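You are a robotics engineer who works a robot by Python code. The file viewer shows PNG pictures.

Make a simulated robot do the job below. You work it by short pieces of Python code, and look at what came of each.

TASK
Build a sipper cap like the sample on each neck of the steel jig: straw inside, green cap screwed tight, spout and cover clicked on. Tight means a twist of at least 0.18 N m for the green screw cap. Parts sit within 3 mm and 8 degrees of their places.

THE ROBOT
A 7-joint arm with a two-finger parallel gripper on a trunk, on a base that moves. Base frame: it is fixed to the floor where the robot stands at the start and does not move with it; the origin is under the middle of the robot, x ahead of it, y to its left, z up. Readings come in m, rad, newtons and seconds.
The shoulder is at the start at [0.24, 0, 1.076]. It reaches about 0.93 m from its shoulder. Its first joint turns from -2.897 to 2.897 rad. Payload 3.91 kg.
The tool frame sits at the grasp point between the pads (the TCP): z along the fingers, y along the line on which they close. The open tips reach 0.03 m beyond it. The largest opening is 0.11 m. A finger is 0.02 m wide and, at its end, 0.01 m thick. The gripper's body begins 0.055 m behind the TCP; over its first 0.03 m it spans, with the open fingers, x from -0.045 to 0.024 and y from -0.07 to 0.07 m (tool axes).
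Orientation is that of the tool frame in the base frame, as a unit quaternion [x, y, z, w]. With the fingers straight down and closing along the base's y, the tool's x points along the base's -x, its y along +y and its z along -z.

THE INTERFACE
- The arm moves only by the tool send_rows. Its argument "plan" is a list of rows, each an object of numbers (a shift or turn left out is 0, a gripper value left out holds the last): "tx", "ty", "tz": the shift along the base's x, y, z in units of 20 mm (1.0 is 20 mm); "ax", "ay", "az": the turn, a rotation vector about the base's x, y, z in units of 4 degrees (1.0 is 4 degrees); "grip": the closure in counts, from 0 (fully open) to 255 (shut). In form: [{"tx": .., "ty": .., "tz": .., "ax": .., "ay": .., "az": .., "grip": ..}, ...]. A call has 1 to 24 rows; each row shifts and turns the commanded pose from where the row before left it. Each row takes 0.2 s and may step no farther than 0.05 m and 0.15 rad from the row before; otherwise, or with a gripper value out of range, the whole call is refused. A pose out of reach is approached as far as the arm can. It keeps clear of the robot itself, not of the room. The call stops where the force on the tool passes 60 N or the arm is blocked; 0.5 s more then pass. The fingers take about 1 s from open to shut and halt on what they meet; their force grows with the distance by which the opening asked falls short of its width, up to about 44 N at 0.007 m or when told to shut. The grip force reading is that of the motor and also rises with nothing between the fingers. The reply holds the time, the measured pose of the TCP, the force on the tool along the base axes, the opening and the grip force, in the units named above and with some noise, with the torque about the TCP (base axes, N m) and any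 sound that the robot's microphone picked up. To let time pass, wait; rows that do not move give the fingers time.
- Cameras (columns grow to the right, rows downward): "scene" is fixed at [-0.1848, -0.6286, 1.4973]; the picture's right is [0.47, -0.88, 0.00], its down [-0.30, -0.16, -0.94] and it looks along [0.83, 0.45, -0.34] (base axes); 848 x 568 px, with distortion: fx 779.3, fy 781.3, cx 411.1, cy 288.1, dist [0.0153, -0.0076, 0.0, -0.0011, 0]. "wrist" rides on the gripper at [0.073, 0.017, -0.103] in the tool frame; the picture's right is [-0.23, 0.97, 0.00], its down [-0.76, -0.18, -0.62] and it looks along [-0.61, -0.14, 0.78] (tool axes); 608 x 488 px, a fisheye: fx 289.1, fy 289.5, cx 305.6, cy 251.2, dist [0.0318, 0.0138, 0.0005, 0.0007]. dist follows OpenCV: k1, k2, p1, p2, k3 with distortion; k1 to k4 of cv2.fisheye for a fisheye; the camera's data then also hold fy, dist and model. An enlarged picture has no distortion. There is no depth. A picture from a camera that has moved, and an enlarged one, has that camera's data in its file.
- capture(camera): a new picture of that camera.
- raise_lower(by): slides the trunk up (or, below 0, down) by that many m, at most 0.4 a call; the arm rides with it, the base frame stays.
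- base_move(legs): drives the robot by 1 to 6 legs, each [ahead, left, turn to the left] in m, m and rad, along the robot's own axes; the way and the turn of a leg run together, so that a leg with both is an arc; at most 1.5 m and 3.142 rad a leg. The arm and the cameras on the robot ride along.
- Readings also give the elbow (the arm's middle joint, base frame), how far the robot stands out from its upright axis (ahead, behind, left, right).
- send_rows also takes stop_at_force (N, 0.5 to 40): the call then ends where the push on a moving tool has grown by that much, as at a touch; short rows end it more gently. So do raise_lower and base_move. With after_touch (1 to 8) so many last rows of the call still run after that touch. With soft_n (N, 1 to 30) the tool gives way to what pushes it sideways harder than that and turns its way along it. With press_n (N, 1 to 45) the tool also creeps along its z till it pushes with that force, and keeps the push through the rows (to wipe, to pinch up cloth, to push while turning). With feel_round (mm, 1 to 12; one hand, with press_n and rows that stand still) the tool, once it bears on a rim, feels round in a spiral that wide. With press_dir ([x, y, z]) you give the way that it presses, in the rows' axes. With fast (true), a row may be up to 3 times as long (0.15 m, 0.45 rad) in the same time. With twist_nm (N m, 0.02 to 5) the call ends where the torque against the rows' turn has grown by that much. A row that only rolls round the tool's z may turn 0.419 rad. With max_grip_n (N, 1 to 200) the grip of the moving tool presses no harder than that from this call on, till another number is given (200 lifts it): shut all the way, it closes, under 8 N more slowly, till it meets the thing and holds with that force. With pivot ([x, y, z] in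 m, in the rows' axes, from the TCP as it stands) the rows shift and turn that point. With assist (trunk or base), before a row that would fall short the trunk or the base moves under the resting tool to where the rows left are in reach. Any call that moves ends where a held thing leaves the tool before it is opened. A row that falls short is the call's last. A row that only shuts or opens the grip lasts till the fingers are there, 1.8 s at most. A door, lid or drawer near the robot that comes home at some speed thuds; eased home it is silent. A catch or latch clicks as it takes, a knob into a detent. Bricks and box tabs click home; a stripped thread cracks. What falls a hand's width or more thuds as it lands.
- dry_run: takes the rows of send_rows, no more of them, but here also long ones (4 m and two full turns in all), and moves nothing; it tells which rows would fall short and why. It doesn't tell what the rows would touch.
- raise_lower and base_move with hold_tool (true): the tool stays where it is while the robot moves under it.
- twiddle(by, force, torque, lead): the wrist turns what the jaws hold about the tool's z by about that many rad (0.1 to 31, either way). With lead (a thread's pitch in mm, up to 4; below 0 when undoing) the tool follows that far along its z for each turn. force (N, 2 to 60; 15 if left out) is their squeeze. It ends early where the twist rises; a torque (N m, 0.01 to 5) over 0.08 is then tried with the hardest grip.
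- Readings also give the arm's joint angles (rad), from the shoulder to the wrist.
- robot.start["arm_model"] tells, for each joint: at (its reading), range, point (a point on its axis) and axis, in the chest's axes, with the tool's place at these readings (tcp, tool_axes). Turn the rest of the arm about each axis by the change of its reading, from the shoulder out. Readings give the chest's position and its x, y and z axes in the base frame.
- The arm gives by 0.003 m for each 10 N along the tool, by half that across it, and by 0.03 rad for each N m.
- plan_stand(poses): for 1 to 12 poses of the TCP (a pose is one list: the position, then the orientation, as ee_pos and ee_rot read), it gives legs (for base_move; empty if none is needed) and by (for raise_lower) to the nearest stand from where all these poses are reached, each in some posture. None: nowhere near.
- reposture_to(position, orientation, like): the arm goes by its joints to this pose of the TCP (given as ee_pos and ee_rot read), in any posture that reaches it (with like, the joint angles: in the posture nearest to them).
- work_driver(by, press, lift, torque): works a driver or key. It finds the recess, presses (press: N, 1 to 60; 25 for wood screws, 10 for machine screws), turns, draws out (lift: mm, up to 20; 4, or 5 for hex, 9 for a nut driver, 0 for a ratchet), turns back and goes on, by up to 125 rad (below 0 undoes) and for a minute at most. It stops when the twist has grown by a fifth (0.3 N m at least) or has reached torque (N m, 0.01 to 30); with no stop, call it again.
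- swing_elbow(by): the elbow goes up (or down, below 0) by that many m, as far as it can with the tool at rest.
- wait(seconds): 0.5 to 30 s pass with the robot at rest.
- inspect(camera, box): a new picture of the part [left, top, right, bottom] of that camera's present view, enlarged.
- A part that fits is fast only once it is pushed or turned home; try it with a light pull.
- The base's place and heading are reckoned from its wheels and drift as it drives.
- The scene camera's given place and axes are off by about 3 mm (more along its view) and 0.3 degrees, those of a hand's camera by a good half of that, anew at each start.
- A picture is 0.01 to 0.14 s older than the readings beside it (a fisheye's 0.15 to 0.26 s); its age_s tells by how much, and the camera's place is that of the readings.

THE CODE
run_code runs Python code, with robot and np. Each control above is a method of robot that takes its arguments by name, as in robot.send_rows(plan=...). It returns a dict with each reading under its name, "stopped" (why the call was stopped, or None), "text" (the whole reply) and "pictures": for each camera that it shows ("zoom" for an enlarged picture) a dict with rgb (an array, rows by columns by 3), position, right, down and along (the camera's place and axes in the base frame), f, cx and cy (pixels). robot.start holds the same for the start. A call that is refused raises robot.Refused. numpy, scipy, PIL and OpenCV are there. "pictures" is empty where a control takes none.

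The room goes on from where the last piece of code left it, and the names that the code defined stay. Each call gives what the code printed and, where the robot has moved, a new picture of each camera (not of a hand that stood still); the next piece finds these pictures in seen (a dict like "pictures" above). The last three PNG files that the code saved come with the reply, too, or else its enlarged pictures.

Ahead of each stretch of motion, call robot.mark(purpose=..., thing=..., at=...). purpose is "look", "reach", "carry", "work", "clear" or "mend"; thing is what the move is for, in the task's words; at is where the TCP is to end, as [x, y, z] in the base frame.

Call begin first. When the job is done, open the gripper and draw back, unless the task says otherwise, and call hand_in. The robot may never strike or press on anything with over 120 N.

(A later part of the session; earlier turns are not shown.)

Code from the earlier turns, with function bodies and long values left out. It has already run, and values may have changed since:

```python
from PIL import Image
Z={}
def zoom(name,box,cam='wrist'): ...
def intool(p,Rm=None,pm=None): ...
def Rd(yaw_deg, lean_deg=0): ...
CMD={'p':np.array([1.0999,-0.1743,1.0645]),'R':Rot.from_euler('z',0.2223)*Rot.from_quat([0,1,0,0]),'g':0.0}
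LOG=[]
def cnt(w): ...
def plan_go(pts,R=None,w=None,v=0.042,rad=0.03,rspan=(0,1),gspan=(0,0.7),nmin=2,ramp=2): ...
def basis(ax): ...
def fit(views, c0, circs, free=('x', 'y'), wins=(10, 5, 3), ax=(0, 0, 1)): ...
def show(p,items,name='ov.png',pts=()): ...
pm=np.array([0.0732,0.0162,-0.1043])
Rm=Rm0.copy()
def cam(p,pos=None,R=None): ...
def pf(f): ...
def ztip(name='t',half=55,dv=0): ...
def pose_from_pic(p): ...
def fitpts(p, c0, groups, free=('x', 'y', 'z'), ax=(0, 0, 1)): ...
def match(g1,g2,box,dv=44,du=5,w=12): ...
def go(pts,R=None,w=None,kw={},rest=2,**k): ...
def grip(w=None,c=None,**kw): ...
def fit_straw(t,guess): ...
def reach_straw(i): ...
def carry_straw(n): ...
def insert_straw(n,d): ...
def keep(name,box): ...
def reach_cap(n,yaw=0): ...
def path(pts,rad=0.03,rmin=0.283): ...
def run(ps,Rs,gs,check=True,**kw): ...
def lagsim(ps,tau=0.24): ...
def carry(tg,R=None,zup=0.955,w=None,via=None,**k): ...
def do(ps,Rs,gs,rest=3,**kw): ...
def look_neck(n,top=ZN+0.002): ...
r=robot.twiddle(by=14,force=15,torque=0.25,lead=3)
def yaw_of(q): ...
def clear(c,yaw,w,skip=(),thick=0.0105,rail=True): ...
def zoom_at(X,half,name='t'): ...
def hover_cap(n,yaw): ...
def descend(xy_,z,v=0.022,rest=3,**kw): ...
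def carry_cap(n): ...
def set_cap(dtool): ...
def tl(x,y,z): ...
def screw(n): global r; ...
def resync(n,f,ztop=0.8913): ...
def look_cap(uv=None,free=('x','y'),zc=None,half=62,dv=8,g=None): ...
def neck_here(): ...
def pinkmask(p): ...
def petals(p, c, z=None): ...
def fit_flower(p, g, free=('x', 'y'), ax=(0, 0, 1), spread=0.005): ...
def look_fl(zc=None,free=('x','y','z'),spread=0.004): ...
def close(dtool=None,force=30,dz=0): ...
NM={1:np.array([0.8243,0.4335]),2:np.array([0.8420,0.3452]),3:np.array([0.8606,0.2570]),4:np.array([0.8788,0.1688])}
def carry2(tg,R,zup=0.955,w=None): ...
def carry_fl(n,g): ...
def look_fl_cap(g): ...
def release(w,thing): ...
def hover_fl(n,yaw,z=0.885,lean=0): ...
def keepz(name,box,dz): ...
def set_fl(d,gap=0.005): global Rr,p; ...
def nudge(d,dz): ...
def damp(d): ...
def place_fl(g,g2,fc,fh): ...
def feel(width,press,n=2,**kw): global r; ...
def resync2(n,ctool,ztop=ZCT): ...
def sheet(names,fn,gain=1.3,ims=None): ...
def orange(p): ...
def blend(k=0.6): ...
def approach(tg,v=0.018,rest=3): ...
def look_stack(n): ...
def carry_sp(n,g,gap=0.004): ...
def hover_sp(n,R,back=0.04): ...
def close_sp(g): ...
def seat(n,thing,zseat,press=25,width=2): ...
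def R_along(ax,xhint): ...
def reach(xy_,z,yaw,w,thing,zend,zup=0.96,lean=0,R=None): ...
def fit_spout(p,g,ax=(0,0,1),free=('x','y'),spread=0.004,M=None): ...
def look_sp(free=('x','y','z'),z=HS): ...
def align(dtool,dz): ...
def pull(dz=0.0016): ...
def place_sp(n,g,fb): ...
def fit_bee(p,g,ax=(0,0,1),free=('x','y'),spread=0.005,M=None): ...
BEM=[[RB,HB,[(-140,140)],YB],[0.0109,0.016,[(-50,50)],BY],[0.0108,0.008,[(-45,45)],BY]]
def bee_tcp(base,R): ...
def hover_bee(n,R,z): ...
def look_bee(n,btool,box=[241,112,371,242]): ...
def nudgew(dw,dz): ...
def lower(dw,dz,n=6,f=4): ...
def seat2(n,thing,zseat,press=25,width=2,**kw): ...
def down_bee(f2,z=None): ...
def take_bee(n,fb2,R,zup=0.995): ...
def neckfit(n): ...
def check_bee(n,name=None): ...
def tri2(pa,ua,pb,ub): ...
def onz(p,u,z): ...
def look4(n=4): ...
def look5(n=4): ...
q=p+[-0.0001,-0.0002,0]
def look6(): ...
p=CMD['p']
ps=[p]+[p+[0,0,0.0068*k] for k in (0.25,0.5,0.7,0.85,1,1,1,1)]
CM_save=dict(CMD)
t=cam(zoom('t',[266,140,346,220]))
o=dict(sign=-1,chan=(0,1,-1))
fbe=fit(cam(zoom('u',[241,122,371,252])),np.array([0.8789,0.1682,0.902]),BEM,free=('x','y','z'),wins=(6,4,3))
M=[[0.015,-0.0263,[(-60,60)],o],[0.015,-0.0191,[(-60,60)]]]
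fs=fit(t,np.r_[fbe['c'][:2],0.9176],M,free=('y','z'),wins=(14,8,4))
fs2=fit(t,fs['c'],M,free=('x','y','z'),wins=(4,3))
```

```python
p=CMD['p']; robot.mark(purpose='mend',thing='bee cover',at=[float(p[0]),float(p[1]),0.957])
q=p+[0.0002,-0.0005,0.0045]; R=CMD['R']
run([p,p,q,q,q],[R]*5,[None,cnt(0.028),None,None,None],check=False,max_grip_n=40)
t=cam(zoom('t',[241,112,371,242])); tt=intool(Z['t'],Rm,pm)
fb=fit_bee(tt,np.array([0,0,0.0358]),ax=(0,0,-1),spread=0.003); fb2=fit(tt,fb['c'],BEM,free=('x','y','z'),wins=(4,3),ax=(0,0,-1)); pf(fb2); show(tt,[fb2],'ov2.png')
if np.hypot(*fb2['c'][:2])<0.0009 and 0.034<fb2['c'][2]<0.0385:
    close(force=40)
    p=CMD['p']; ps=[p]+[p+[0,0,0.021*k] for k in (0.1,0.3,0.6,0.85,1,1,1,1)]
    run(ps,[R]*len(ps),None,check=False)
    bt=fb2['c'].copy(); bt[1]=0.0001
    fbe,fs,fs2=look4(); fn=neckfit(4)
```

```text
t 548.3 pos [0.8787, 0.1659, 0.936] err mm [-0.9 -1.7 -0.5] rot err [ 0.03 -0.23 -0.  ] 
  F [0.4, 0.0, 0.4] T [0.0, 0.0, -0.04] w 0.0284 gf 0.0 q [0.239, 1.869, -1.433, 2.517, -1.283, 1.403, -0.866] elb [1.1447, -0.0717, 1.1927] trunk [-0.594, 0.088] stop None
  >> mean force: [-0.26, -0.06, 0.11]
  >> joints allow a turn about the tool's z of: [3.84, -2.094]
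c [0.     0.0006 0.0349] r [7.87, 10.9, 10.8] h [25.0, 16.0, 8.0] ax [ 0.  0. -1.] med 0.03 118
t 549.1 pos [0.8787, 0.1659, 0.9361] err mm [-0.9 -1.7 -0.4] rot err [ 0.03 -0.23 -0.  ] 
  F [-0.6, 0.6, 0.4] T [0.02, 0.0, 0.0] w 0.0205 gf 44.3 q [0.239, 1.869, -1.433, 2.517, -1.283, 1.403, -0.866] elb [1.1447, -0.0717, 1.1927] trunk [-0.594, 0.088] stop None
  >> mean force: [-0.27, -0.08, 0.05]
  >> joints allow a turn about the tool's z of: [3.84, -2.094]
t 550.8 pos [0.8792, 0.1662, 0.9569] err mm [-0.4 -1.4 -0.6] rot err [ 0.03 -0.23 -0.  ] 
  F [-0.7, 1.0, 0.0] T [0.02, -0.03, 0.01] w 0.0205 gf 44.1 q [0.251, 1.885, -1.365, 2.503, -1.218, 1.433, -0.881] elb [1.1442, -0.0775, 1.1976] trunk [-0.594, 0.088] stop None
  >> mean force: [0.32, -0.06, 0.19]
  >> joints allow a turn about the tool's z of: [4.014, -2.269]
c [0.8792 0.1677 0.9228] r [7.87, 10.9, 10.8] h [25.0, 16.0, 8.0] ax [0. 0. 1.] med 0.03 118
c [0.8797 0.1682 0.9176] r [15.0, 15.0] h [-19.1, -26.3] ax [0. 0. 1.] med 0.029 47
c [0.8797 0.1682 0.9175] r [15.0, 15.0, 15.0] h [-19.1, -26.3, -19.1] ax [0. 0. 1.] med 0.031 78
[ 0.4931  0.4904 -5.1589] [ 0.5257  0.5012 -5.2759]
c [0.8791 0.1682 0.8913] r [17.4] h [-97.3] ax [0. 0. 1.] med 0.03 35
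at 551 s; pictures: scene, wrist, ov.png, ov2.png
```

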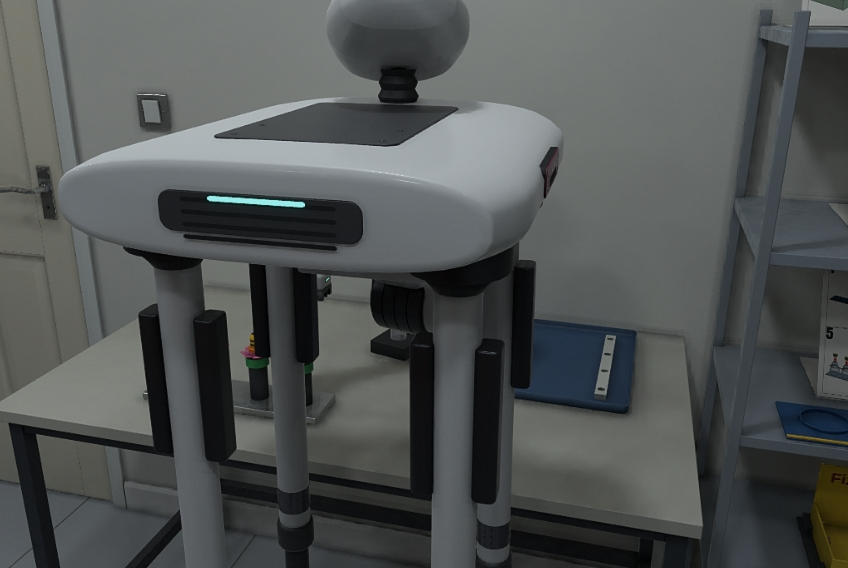

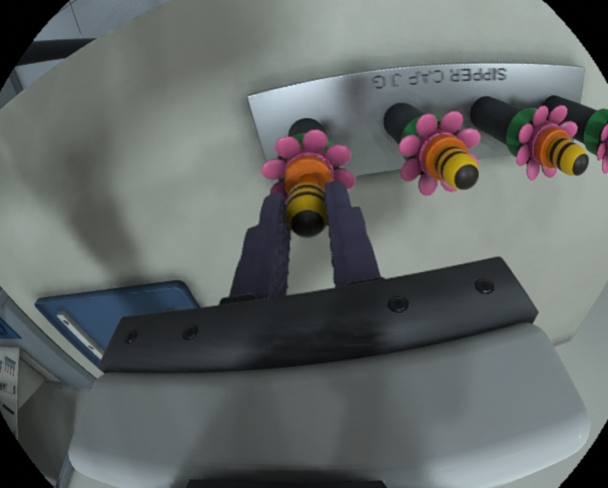

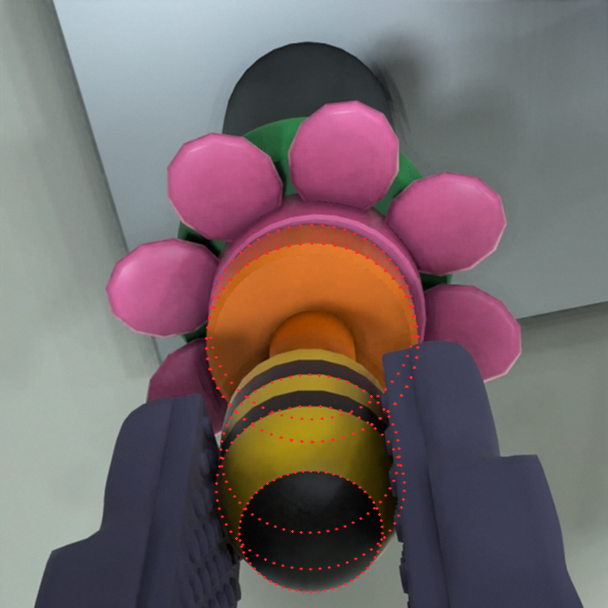

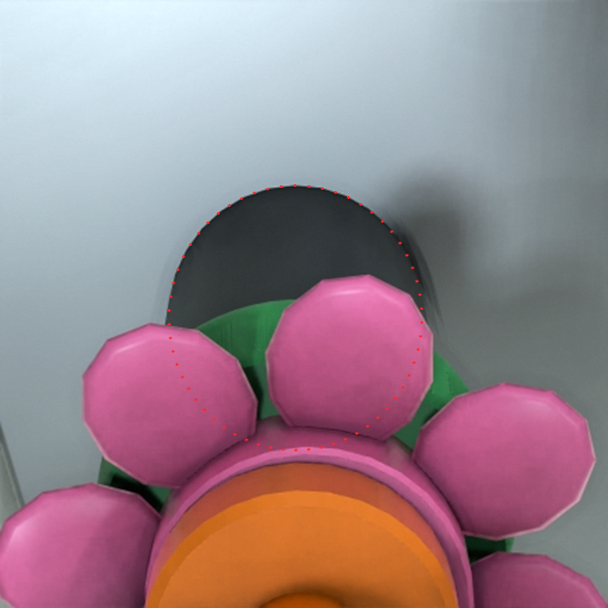

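```python
bt=CMD['R'].inv().apply(fbe['c']-CMD['p']); print(bt)
lower([0.0004,0.0005],-0.0212,n=7,f=4); print(CMD['p'])
def look7(dz=0):
    CM_save=dict(CMD); CMD['p']=np.r_[CMD['p'][:2],r['ee_pos'][2]-0.0005]
    t=cam(zoom('t',[241,112,371,242])); o=dict(sign=-1,chan=(0,1,-1))
    fbe=fit(t,CMD['p']+CMD['R'].apply(bt),BEM,free=('x','y','z'),wins=(8,4,3)); pf(fbe)
    t_,fb_=check_bee(3); h=fbe['c'][2]-fb_['c'][2]; print('held - neighbour mm',h*1000)
    M=[[0.015,-0.0263,[(-60,60)],o],[0.015,-0.0191,[(-60,60)]]]
    fs=fit(t,np.r_[fbe['c'][:2],fb_['c'][2]+0.0183],M[:1],free=('x','y'),wins=(14,8,4)); fs=fit(t,fs['c'],M,free=('x','y'),wins=(4,3)); pf(fs); print('spout-cover',(fs['c']-fbe['c'])[:2]*1000)
    show(t,[fs]); fn=neckfit(4); print('neck-cover',(fn['c']-fbe['c'])[:2]*1000)
    CMD.update(CM_save); return fbe,fs,h
fbe,fs,h=look7()
```

```text
[0.0001 0.0001 0.0347]
t 552.8 pos [0.8787, 0.1677, 0.9361] err mm [-1.3 -0.4 -0.2] rot err [ 0.03 -0.23 -0.  ] 
  F [-0.4, 0.6, 0.2] T [-0.03, -0.02, 0.01] w 0.0205 gf 44.1 q [0.239, 1.869, -1.435, 2.517, -1.283, 1.403, -0.867] elb [1.1418, -0.0738, 1.1907] trunk [-0.594, 0.088] stop None
  >> mean force: [0.03, 0.04, 0.72]
  >> joints allow a turn about the tool's z of: [3.84, -2.094]
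[0.88   0.1681 0.9363]
c [0.8796 0.1682 0.9009] r [7.87, 10.9, 10.8] h [25.0, 16.0, 8.0] ax [0. 0. 1.] med 0.03 118
c [0.8612 0.2555 0.8998] r [7.87, 10.9, 10.8] h [25.0, 16.0, 8.0] ax [0. 0. 1.] med 0.029 118
held - neighbour mm 1.1204570700287242
c [0.8791 0.168  0.9181] r [15.0, 15.0] h [-26.3, -19.1] ax [0. 0. 1.] med 0.035 59
spout-cover [-0.4547 -0.2819]
c [0.879  0.1679 0.8913] r [17.4] h [-97.3] ax [0. 0. 1.] med 0.037 35
neck-cover [-0.5933 -0.3509]
at 553 s; pictures: scene, wrist, ov.png, ov2.png
```

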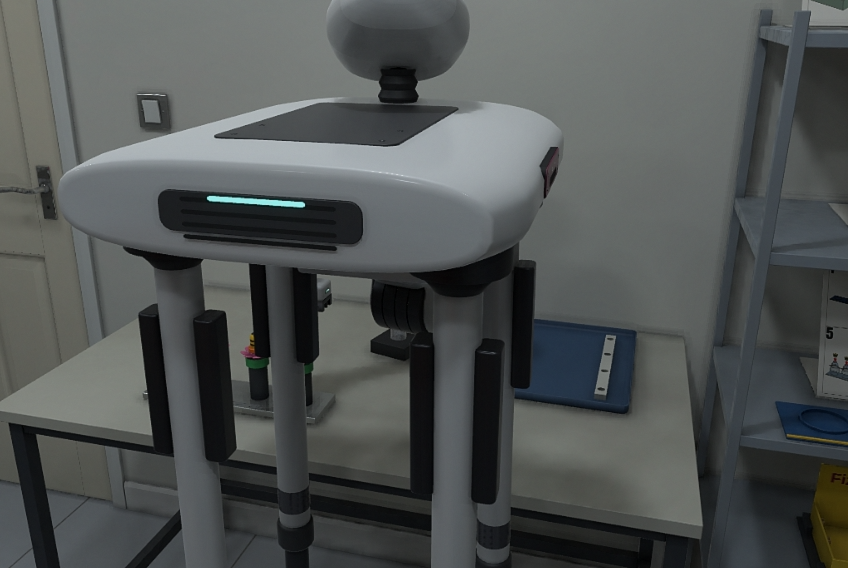

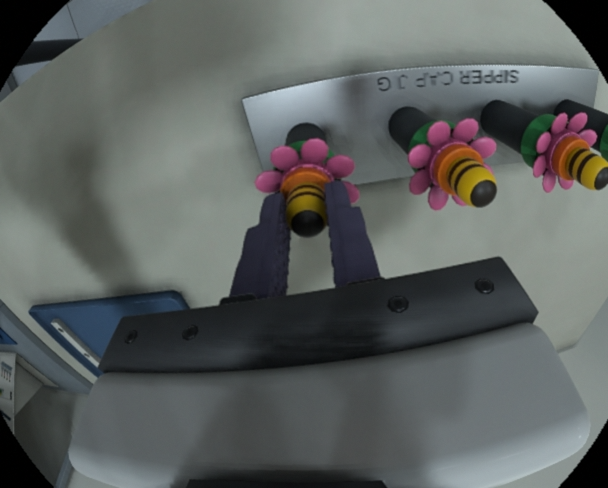

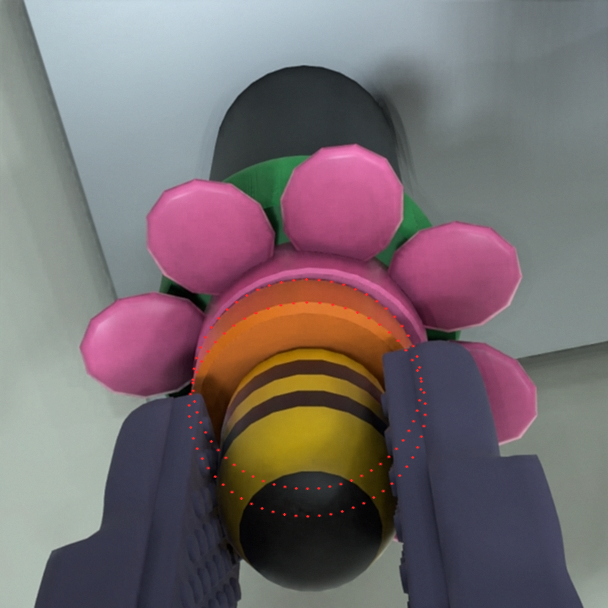

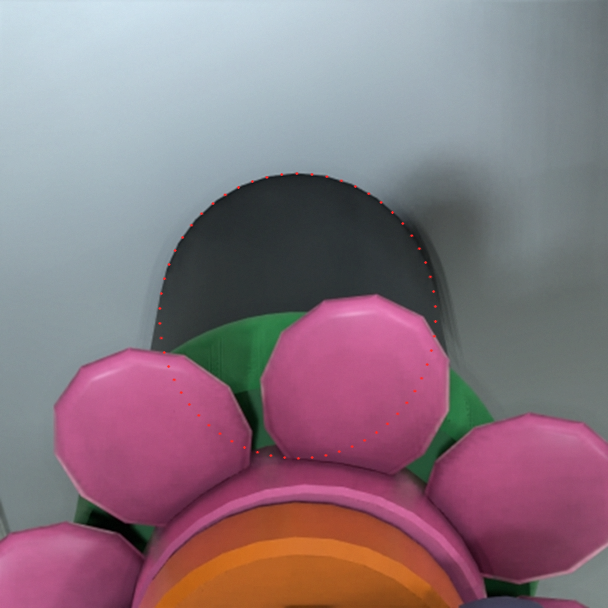

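```python
p=CMD['p']; robot.mark(purpose='work',thing='bee cover',at=[float(p[0]),float(p[1]),0.9345])
q=p+[-0.0004,-0.00025,0]
ps=[p]+[q+[0,0,-0.0055*k] for k in (0.1,0.35,0.6,0.8,1,1,1,1)]
run(ps,[CMD['R']]*len(ps),None,check=False); print(CMD['p'])
fbe,fs,h=look7()
```

```text
t 554.5 pos [0.8785, 0.1669, 0.9354] err mm [-1.1 -1.   4.6] rot err [ 0.14 -0.22 -0.  ] 
  F [-0.5, -0.6, 12.4] T [-0.03, -0.04, -0.04] w 0.0205 gf 43.9 q [0.236, 1.869, -1.438, 2.517, -1.288, 1.401, -0.864] elb [1.1463, -0.0708, 1.1907] trunk [-0.594, 0.088] stop None
  >> mean force: [0.14, -1.09, 11.89]
  >> joints allow a turn about the tool's z of: [3.84, -2.094]
  >> heard: snap
[0.8796 0.1679 0.9308]
c [0.8791 0.168  0.9002] r [7.87, 10.9, 10.8] h [25.0, 16.0, 8.0] ax [0. 0. 1.] med 0.03 118
c [0.8613 0.2556 0.9   ] r [7.87, 10.9, 10.8] h [25.0, 16.0, 8.0] ax [0. 0. 1.] med 0.031 118
held - neighbour mm 0.20271938114224675
c [0.8793 0.168  0.9183] r [15.0, 15.0] h [-26.3, -19.1] ax [0. 0. 1.] med 0.031 58
spout-cover [0.1164 0.0027]
c [0.879  0.1678 0.8913] r [17.4] h [-97.3] ax [0. 0. 1.] med 0.029 35
neck-cover [-0.1375 -0.1668]
at 555 s; pictures: scene, wrist, ov.png, ov2.png
```

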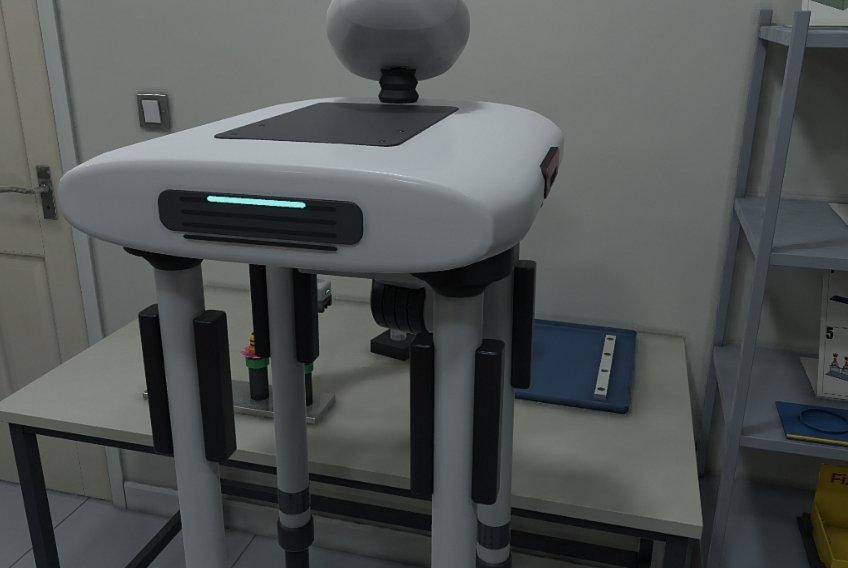

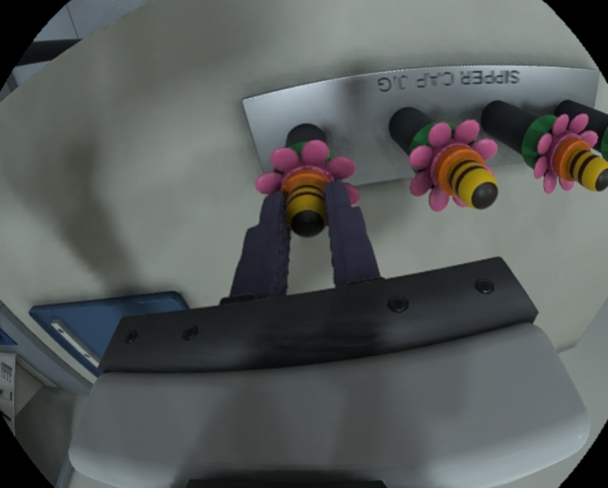

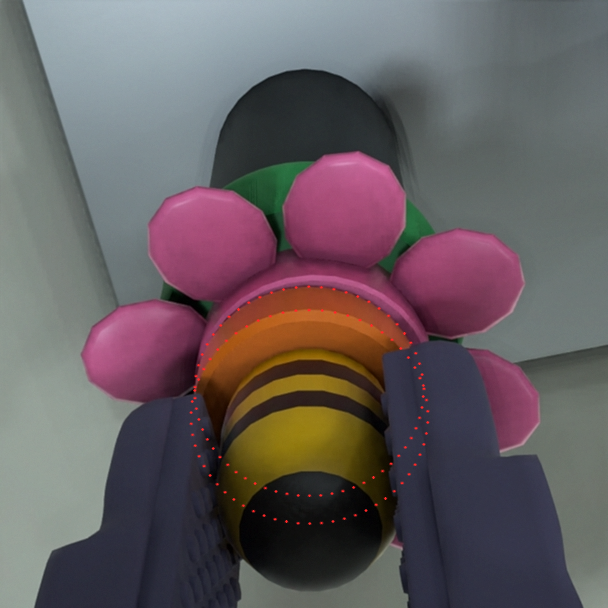

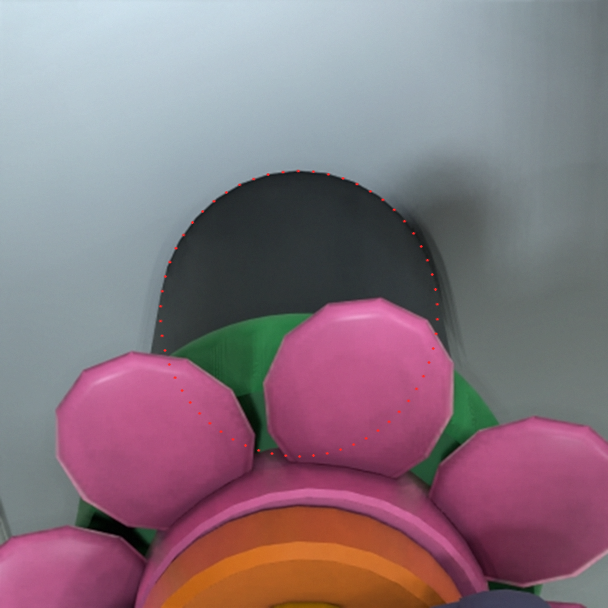

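```python
p=CMD['p']
ps=[p]+[p+[0,-0.0001,0.0036*k] for k in (0.35,0.65,0.85,1,1,1,1)]
run(ps,[CMD['R']]*len(ps),None,check=False)
fz=r['mean force'][2]
for i in range(2):
    if fz>-1.3 and 'pop' not in r['text'].split('chest axes')[1]:
        fz=pull(min(0.0016,(fz+2.0)/3000)); print('Fz',fz)
fbe,fs,h=look7()
```

```text
t 556.0 pos [0.8786, 0.1669, 0.9354] err mm [-1.  -0.9  1. ] rot err [ 0.03 -0.23 -0.  ] 
  F [-1.0, 0.8, 3.1] T [0.0, -0.02, 0.01] w 0.0205 gf 44.3 q [0.237, 1.869, -1.438, 2.519, -1.286, 1.401, -0.864] elb [1.1463, -0.0708, 1.1907] trunk [-0.594, 0.088] stop None
  >> mean force: [-0.28, -0.15, 2.82]
  >> joints allow a turn about the tool's z of: [3.84, -2.094]
t 557.3 pos [0.8786, 0.167, 0.9354] err mm [-1.  -0.8 -0.6] rot err [ 0.03 -0.23 -0.  ] 
  F [-0.8, -0.1, -3.0] T [0.02, 0.02, -0.01] w 0.0205 gf 44.0 q [0.237, 1.869, -1.436, 2.519, -1.286, 1.401, -0.864] elb [1.1463, -0.0708, 1.1907] trunk [-0.594, 0.088] stop None
  >> mean force: [-0.39, 0.3, -2.96]
  >> joints allow a turn about the tool's z of: [3.84, -2.094]
Fz -2.96
c [0.8791 0.1679 0.9002] r [7.87, 10.9, 10.8] h [25.0, 16.0, 8.0] ax [0. 0. 1.] med 0.03 118
c [0.8613 0.2555 0.9   ] r [7.87, 10.9, 10.8] h [25.0, 16.0, 8.0] ax [0. 0. 1.] med 0.028 118
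held - neighbour mm 0.250208492132753
c [0.8793 0.1679 0.9183] r [15.0, 15.0] h [-26.3, -19.1] ax [0. 0. 1.] med 0.028 59
spout-cover [ 0.157  -0.0289]
c [0.8792 0.1678 0.8913] r [17.4] h [-97.3] ax [0. 0. 1.] med 0.036 35
neck-cover [ 0.091  -0.0762]
at 557 s; pictures: scene, wrist, ov.png, ov2.png
```

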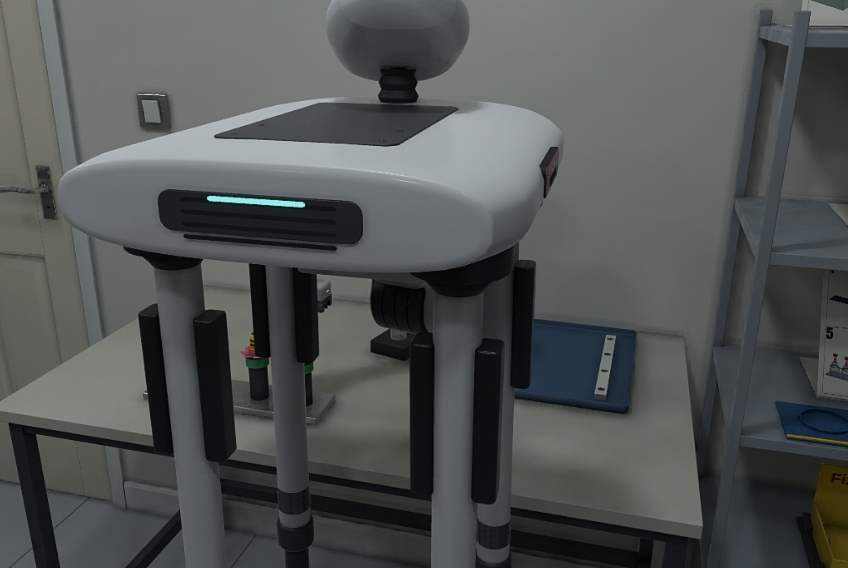

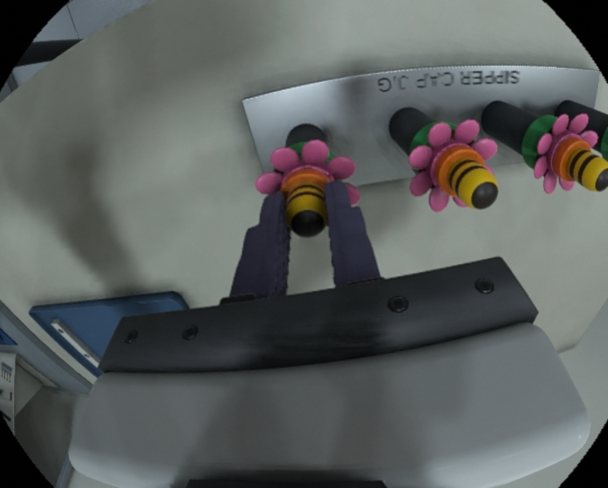

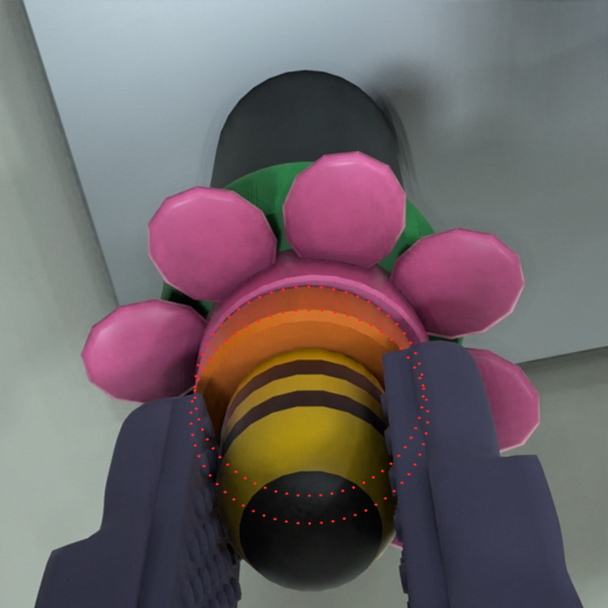

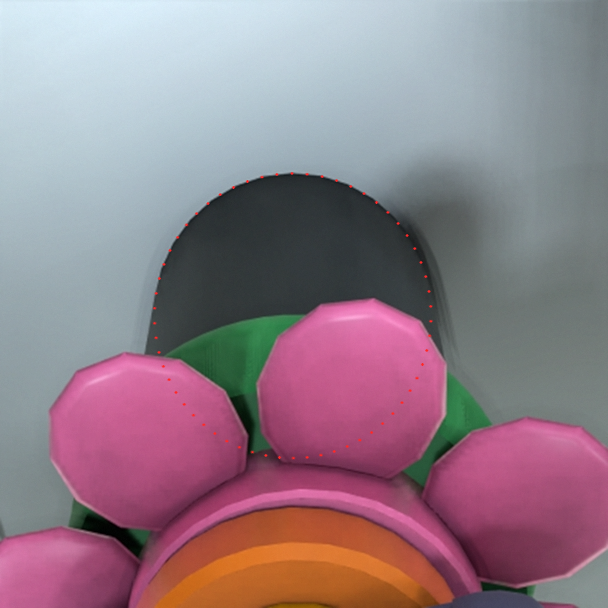

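```python
p=CMD['p']; R=CMD['R']; end=np.array([0.875,0.25,1.06])
robot.mark(purpose='clear',thing='bee cover',at=[float(x) for x in end])
q=p+[0,0,-0.001]
run([p,q,q],[R]*3,[None,None,cnt(0.036)],check=False)
ps,Rs,gs=plan_go([np.r_[q[:2],1.02],end],Rd(0),0.08,rad=0.035,v=0.035,gspan=(0.3,0.9),rspan=(0.3,1))
X=lagsim(ps); lat=np.linalg.norm(X[:,:2]-q[:2],axis=1)
print('z when 3/10/30 mm aside',[round(float(X[np.argmax(lat>x),2]),3) for x in (0.003,0.01,0.03)],'rows',len(ps)-1)
do(ps,Rs,gs)
ims=[]
for n in (1,2,3,4):
    t=zoom_at(np.r_[NM[n],0.88],42,name='c')
    fb=fit_bee(t,np.r_[NM[n],0.8993],spread=0.004); fb=fit(t,fb['c'],BEM,free=('x','y','z'),wins=(4,3)); print(n,(fb['c']-np.r_[NM[n],0.8993])*1000,fb['med'])
    ims.append(np.clip(t['rgb']*1.3,0,255).astype(np.uint8))
sheet(None,'all.png',ims=ims)
print([(l['t'],[x for x in l['text'].split('\n') if x.startswith('heard')]) for l in LOG if 'heard' in l['text']])
```

```text
t 558.2 pos [0.8786, 0.167, 0.9355] err mm [-1.  -0.8  0.5] rot err [ 0.03 -0.23 -0.  ] 
  F [0.6, 0.9, 0.1] T [0.02, 0.0, 0.03] w 0.0357 gf 0.0 q [0.237, 1.869, -1.436, 2.517, -1.286, 1.401, -0.864] elb [1.1463, -0.0708, 1.1907] trunk [-0.594, 0.088] stop None
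  >> joints allow a turn about the tool's z of: [3.84, -2.094]
z when 3/10/30 mm aside [0.986, 1.004, 1.026] rows 7
t 560.3 pos [0.8742, 0.2481, 1.0592] err mm [-0.8 -1.9 -0.8] rot err [-0.11 -0.01 -0.01] 
  F [0.0, -0.4, -0.5] T [-0.01, -0.04, 0.04] w 0.0793 gf 0.1 q [0.044, 1.953, -1.223, 2.147, -1.061, 1.634, -0.953] elb [1.1208, -0.0112, 1.2237] trunk [-0.594, 0.088] stop None
  >> mean force: [-0.17, -0.2, -0.18]
  >> joints allow a turn about the tool's z of: [4.014, -2.094]
1 [ 0.4074 -1.4973  3.2231] 0.007354044937124549
2 [ 0.6621 -0.9182  2.9494] 0.006874826170423336
3 [ 0.0482 -0.38    2.3897] 0.0299140593363785
4 [-0.2781  0.4155  2.6803] 0.035977421225155855
[(395.6, ['heard: snap']), (415.6, ['heard: snap']), (433.4, ['heard: snap']), (451.2, ['heard: snap']), (471.4, ['heard: snap']), (491.2, ['heard: snap']), (509.5, ['heard: snap']), (527.5, ['heard: snap, pop']), (545.0, ['heard: snap']), (546.7, ['heard: pop']), (554.5, ['heard: snap'])]
at 560 s; pictures: scene, wrist, all.png
```

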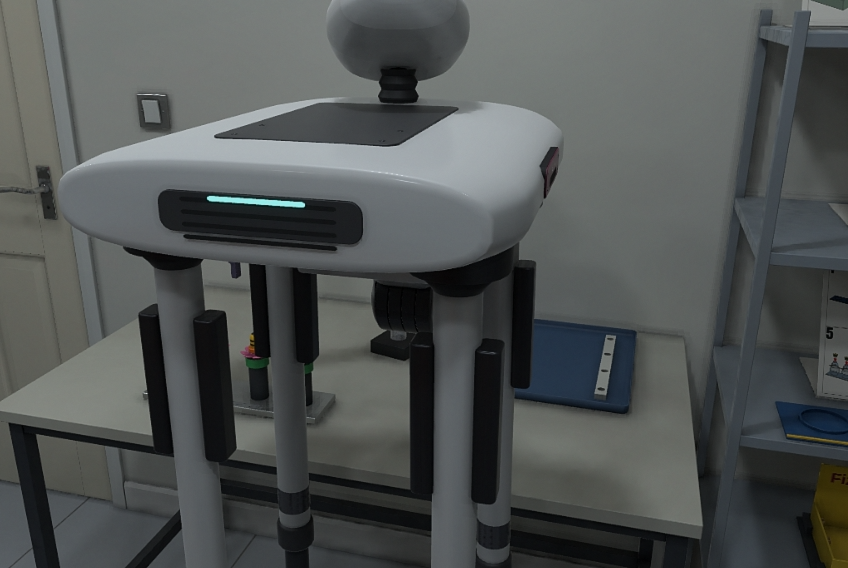

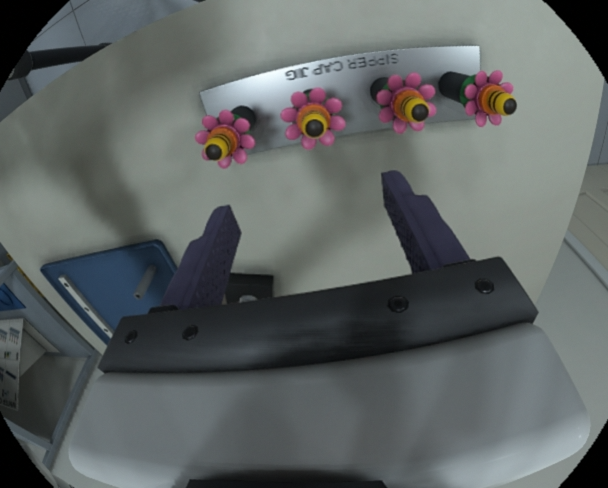

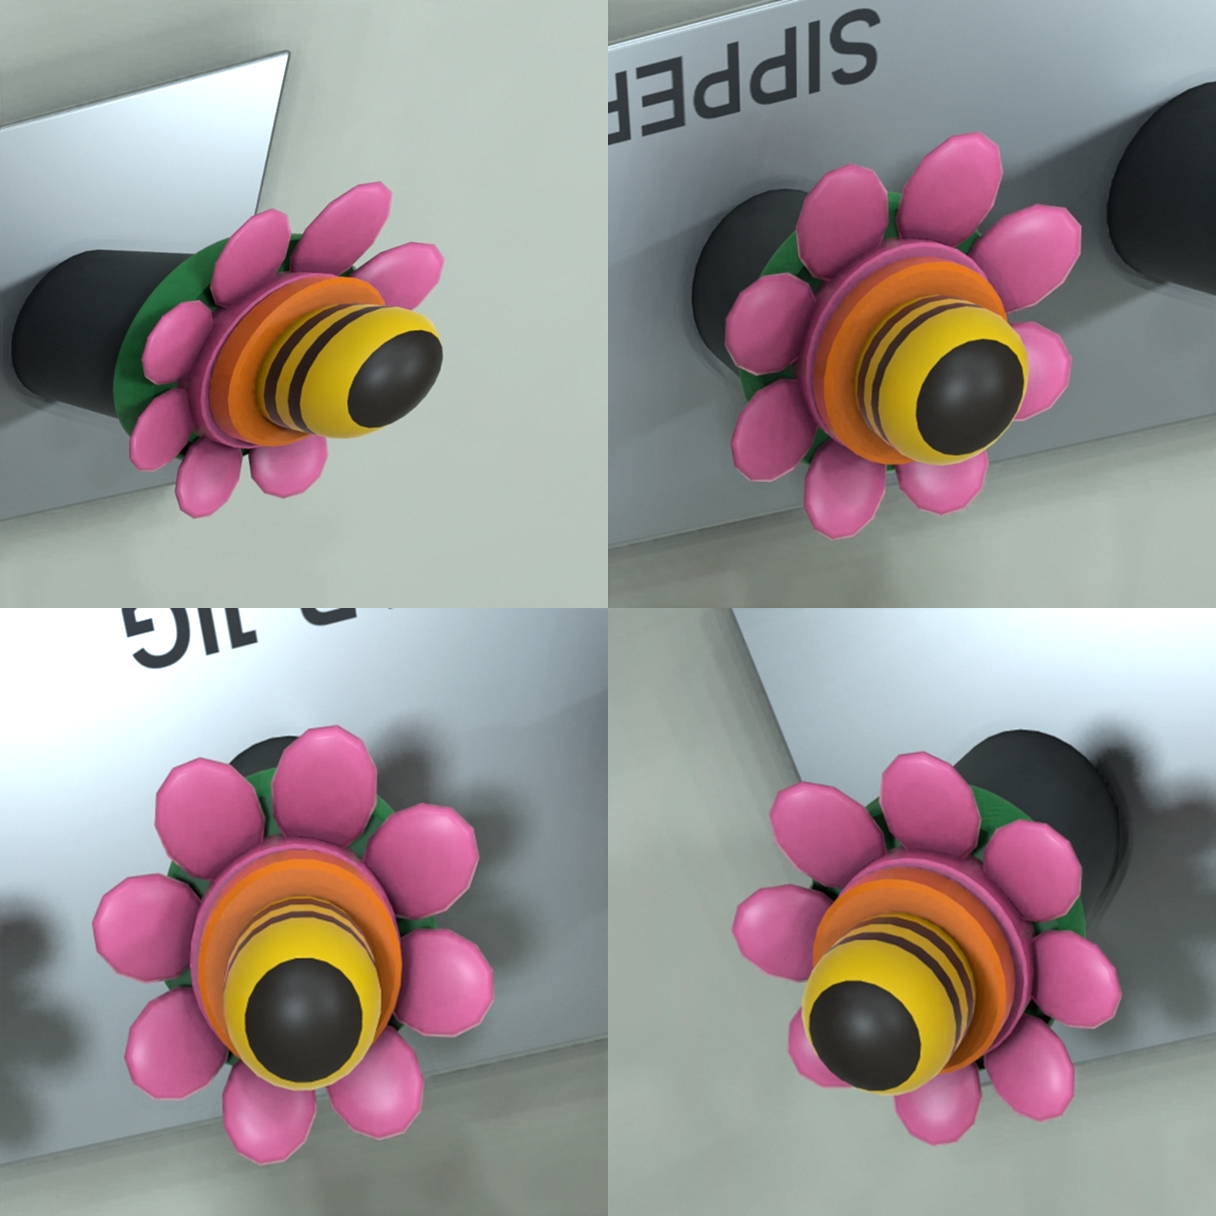

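```python
a_=zoom('s1',[215,320,305,410],cam='scene'); b_=zoom('s2',[350,290,440,380],cam='scene'); c_=zoom('s3',[505,300,645,440],cam='scene'); d_=zoom('w1',[30,200,290,400])
ims=[np.array(Image.fromarray(np.clip(x['rgb']*1.5,0,255).astype(np.uint8)).resize((560,560))) for x in (a_,b_,c_,d_)]
sheet(None,'fin.png',ims=ims)
```

```text
at 560 s; pictures: fin.png
```

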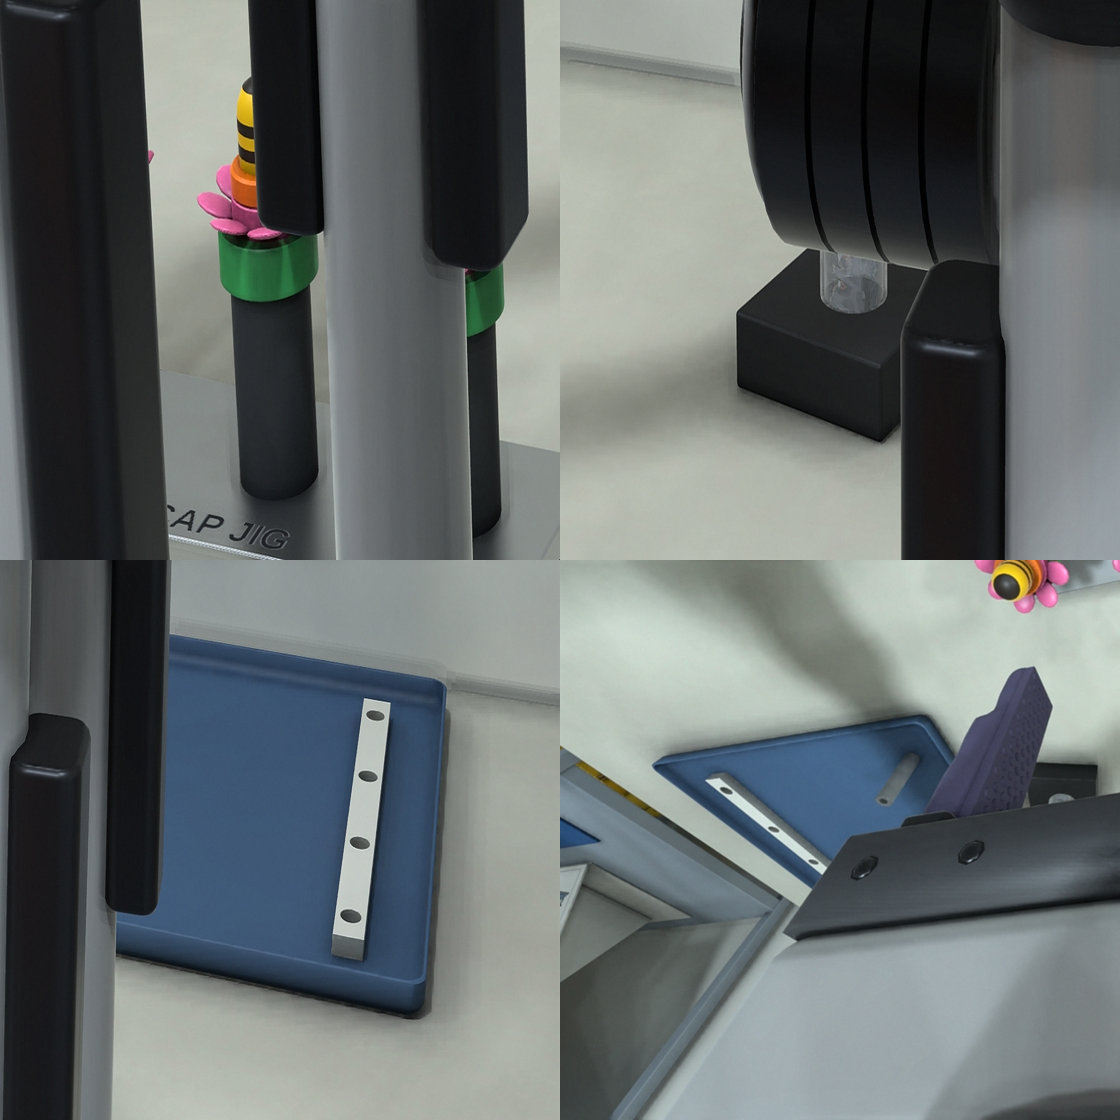

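Request:
hand_in()

```text
Handed in.
```

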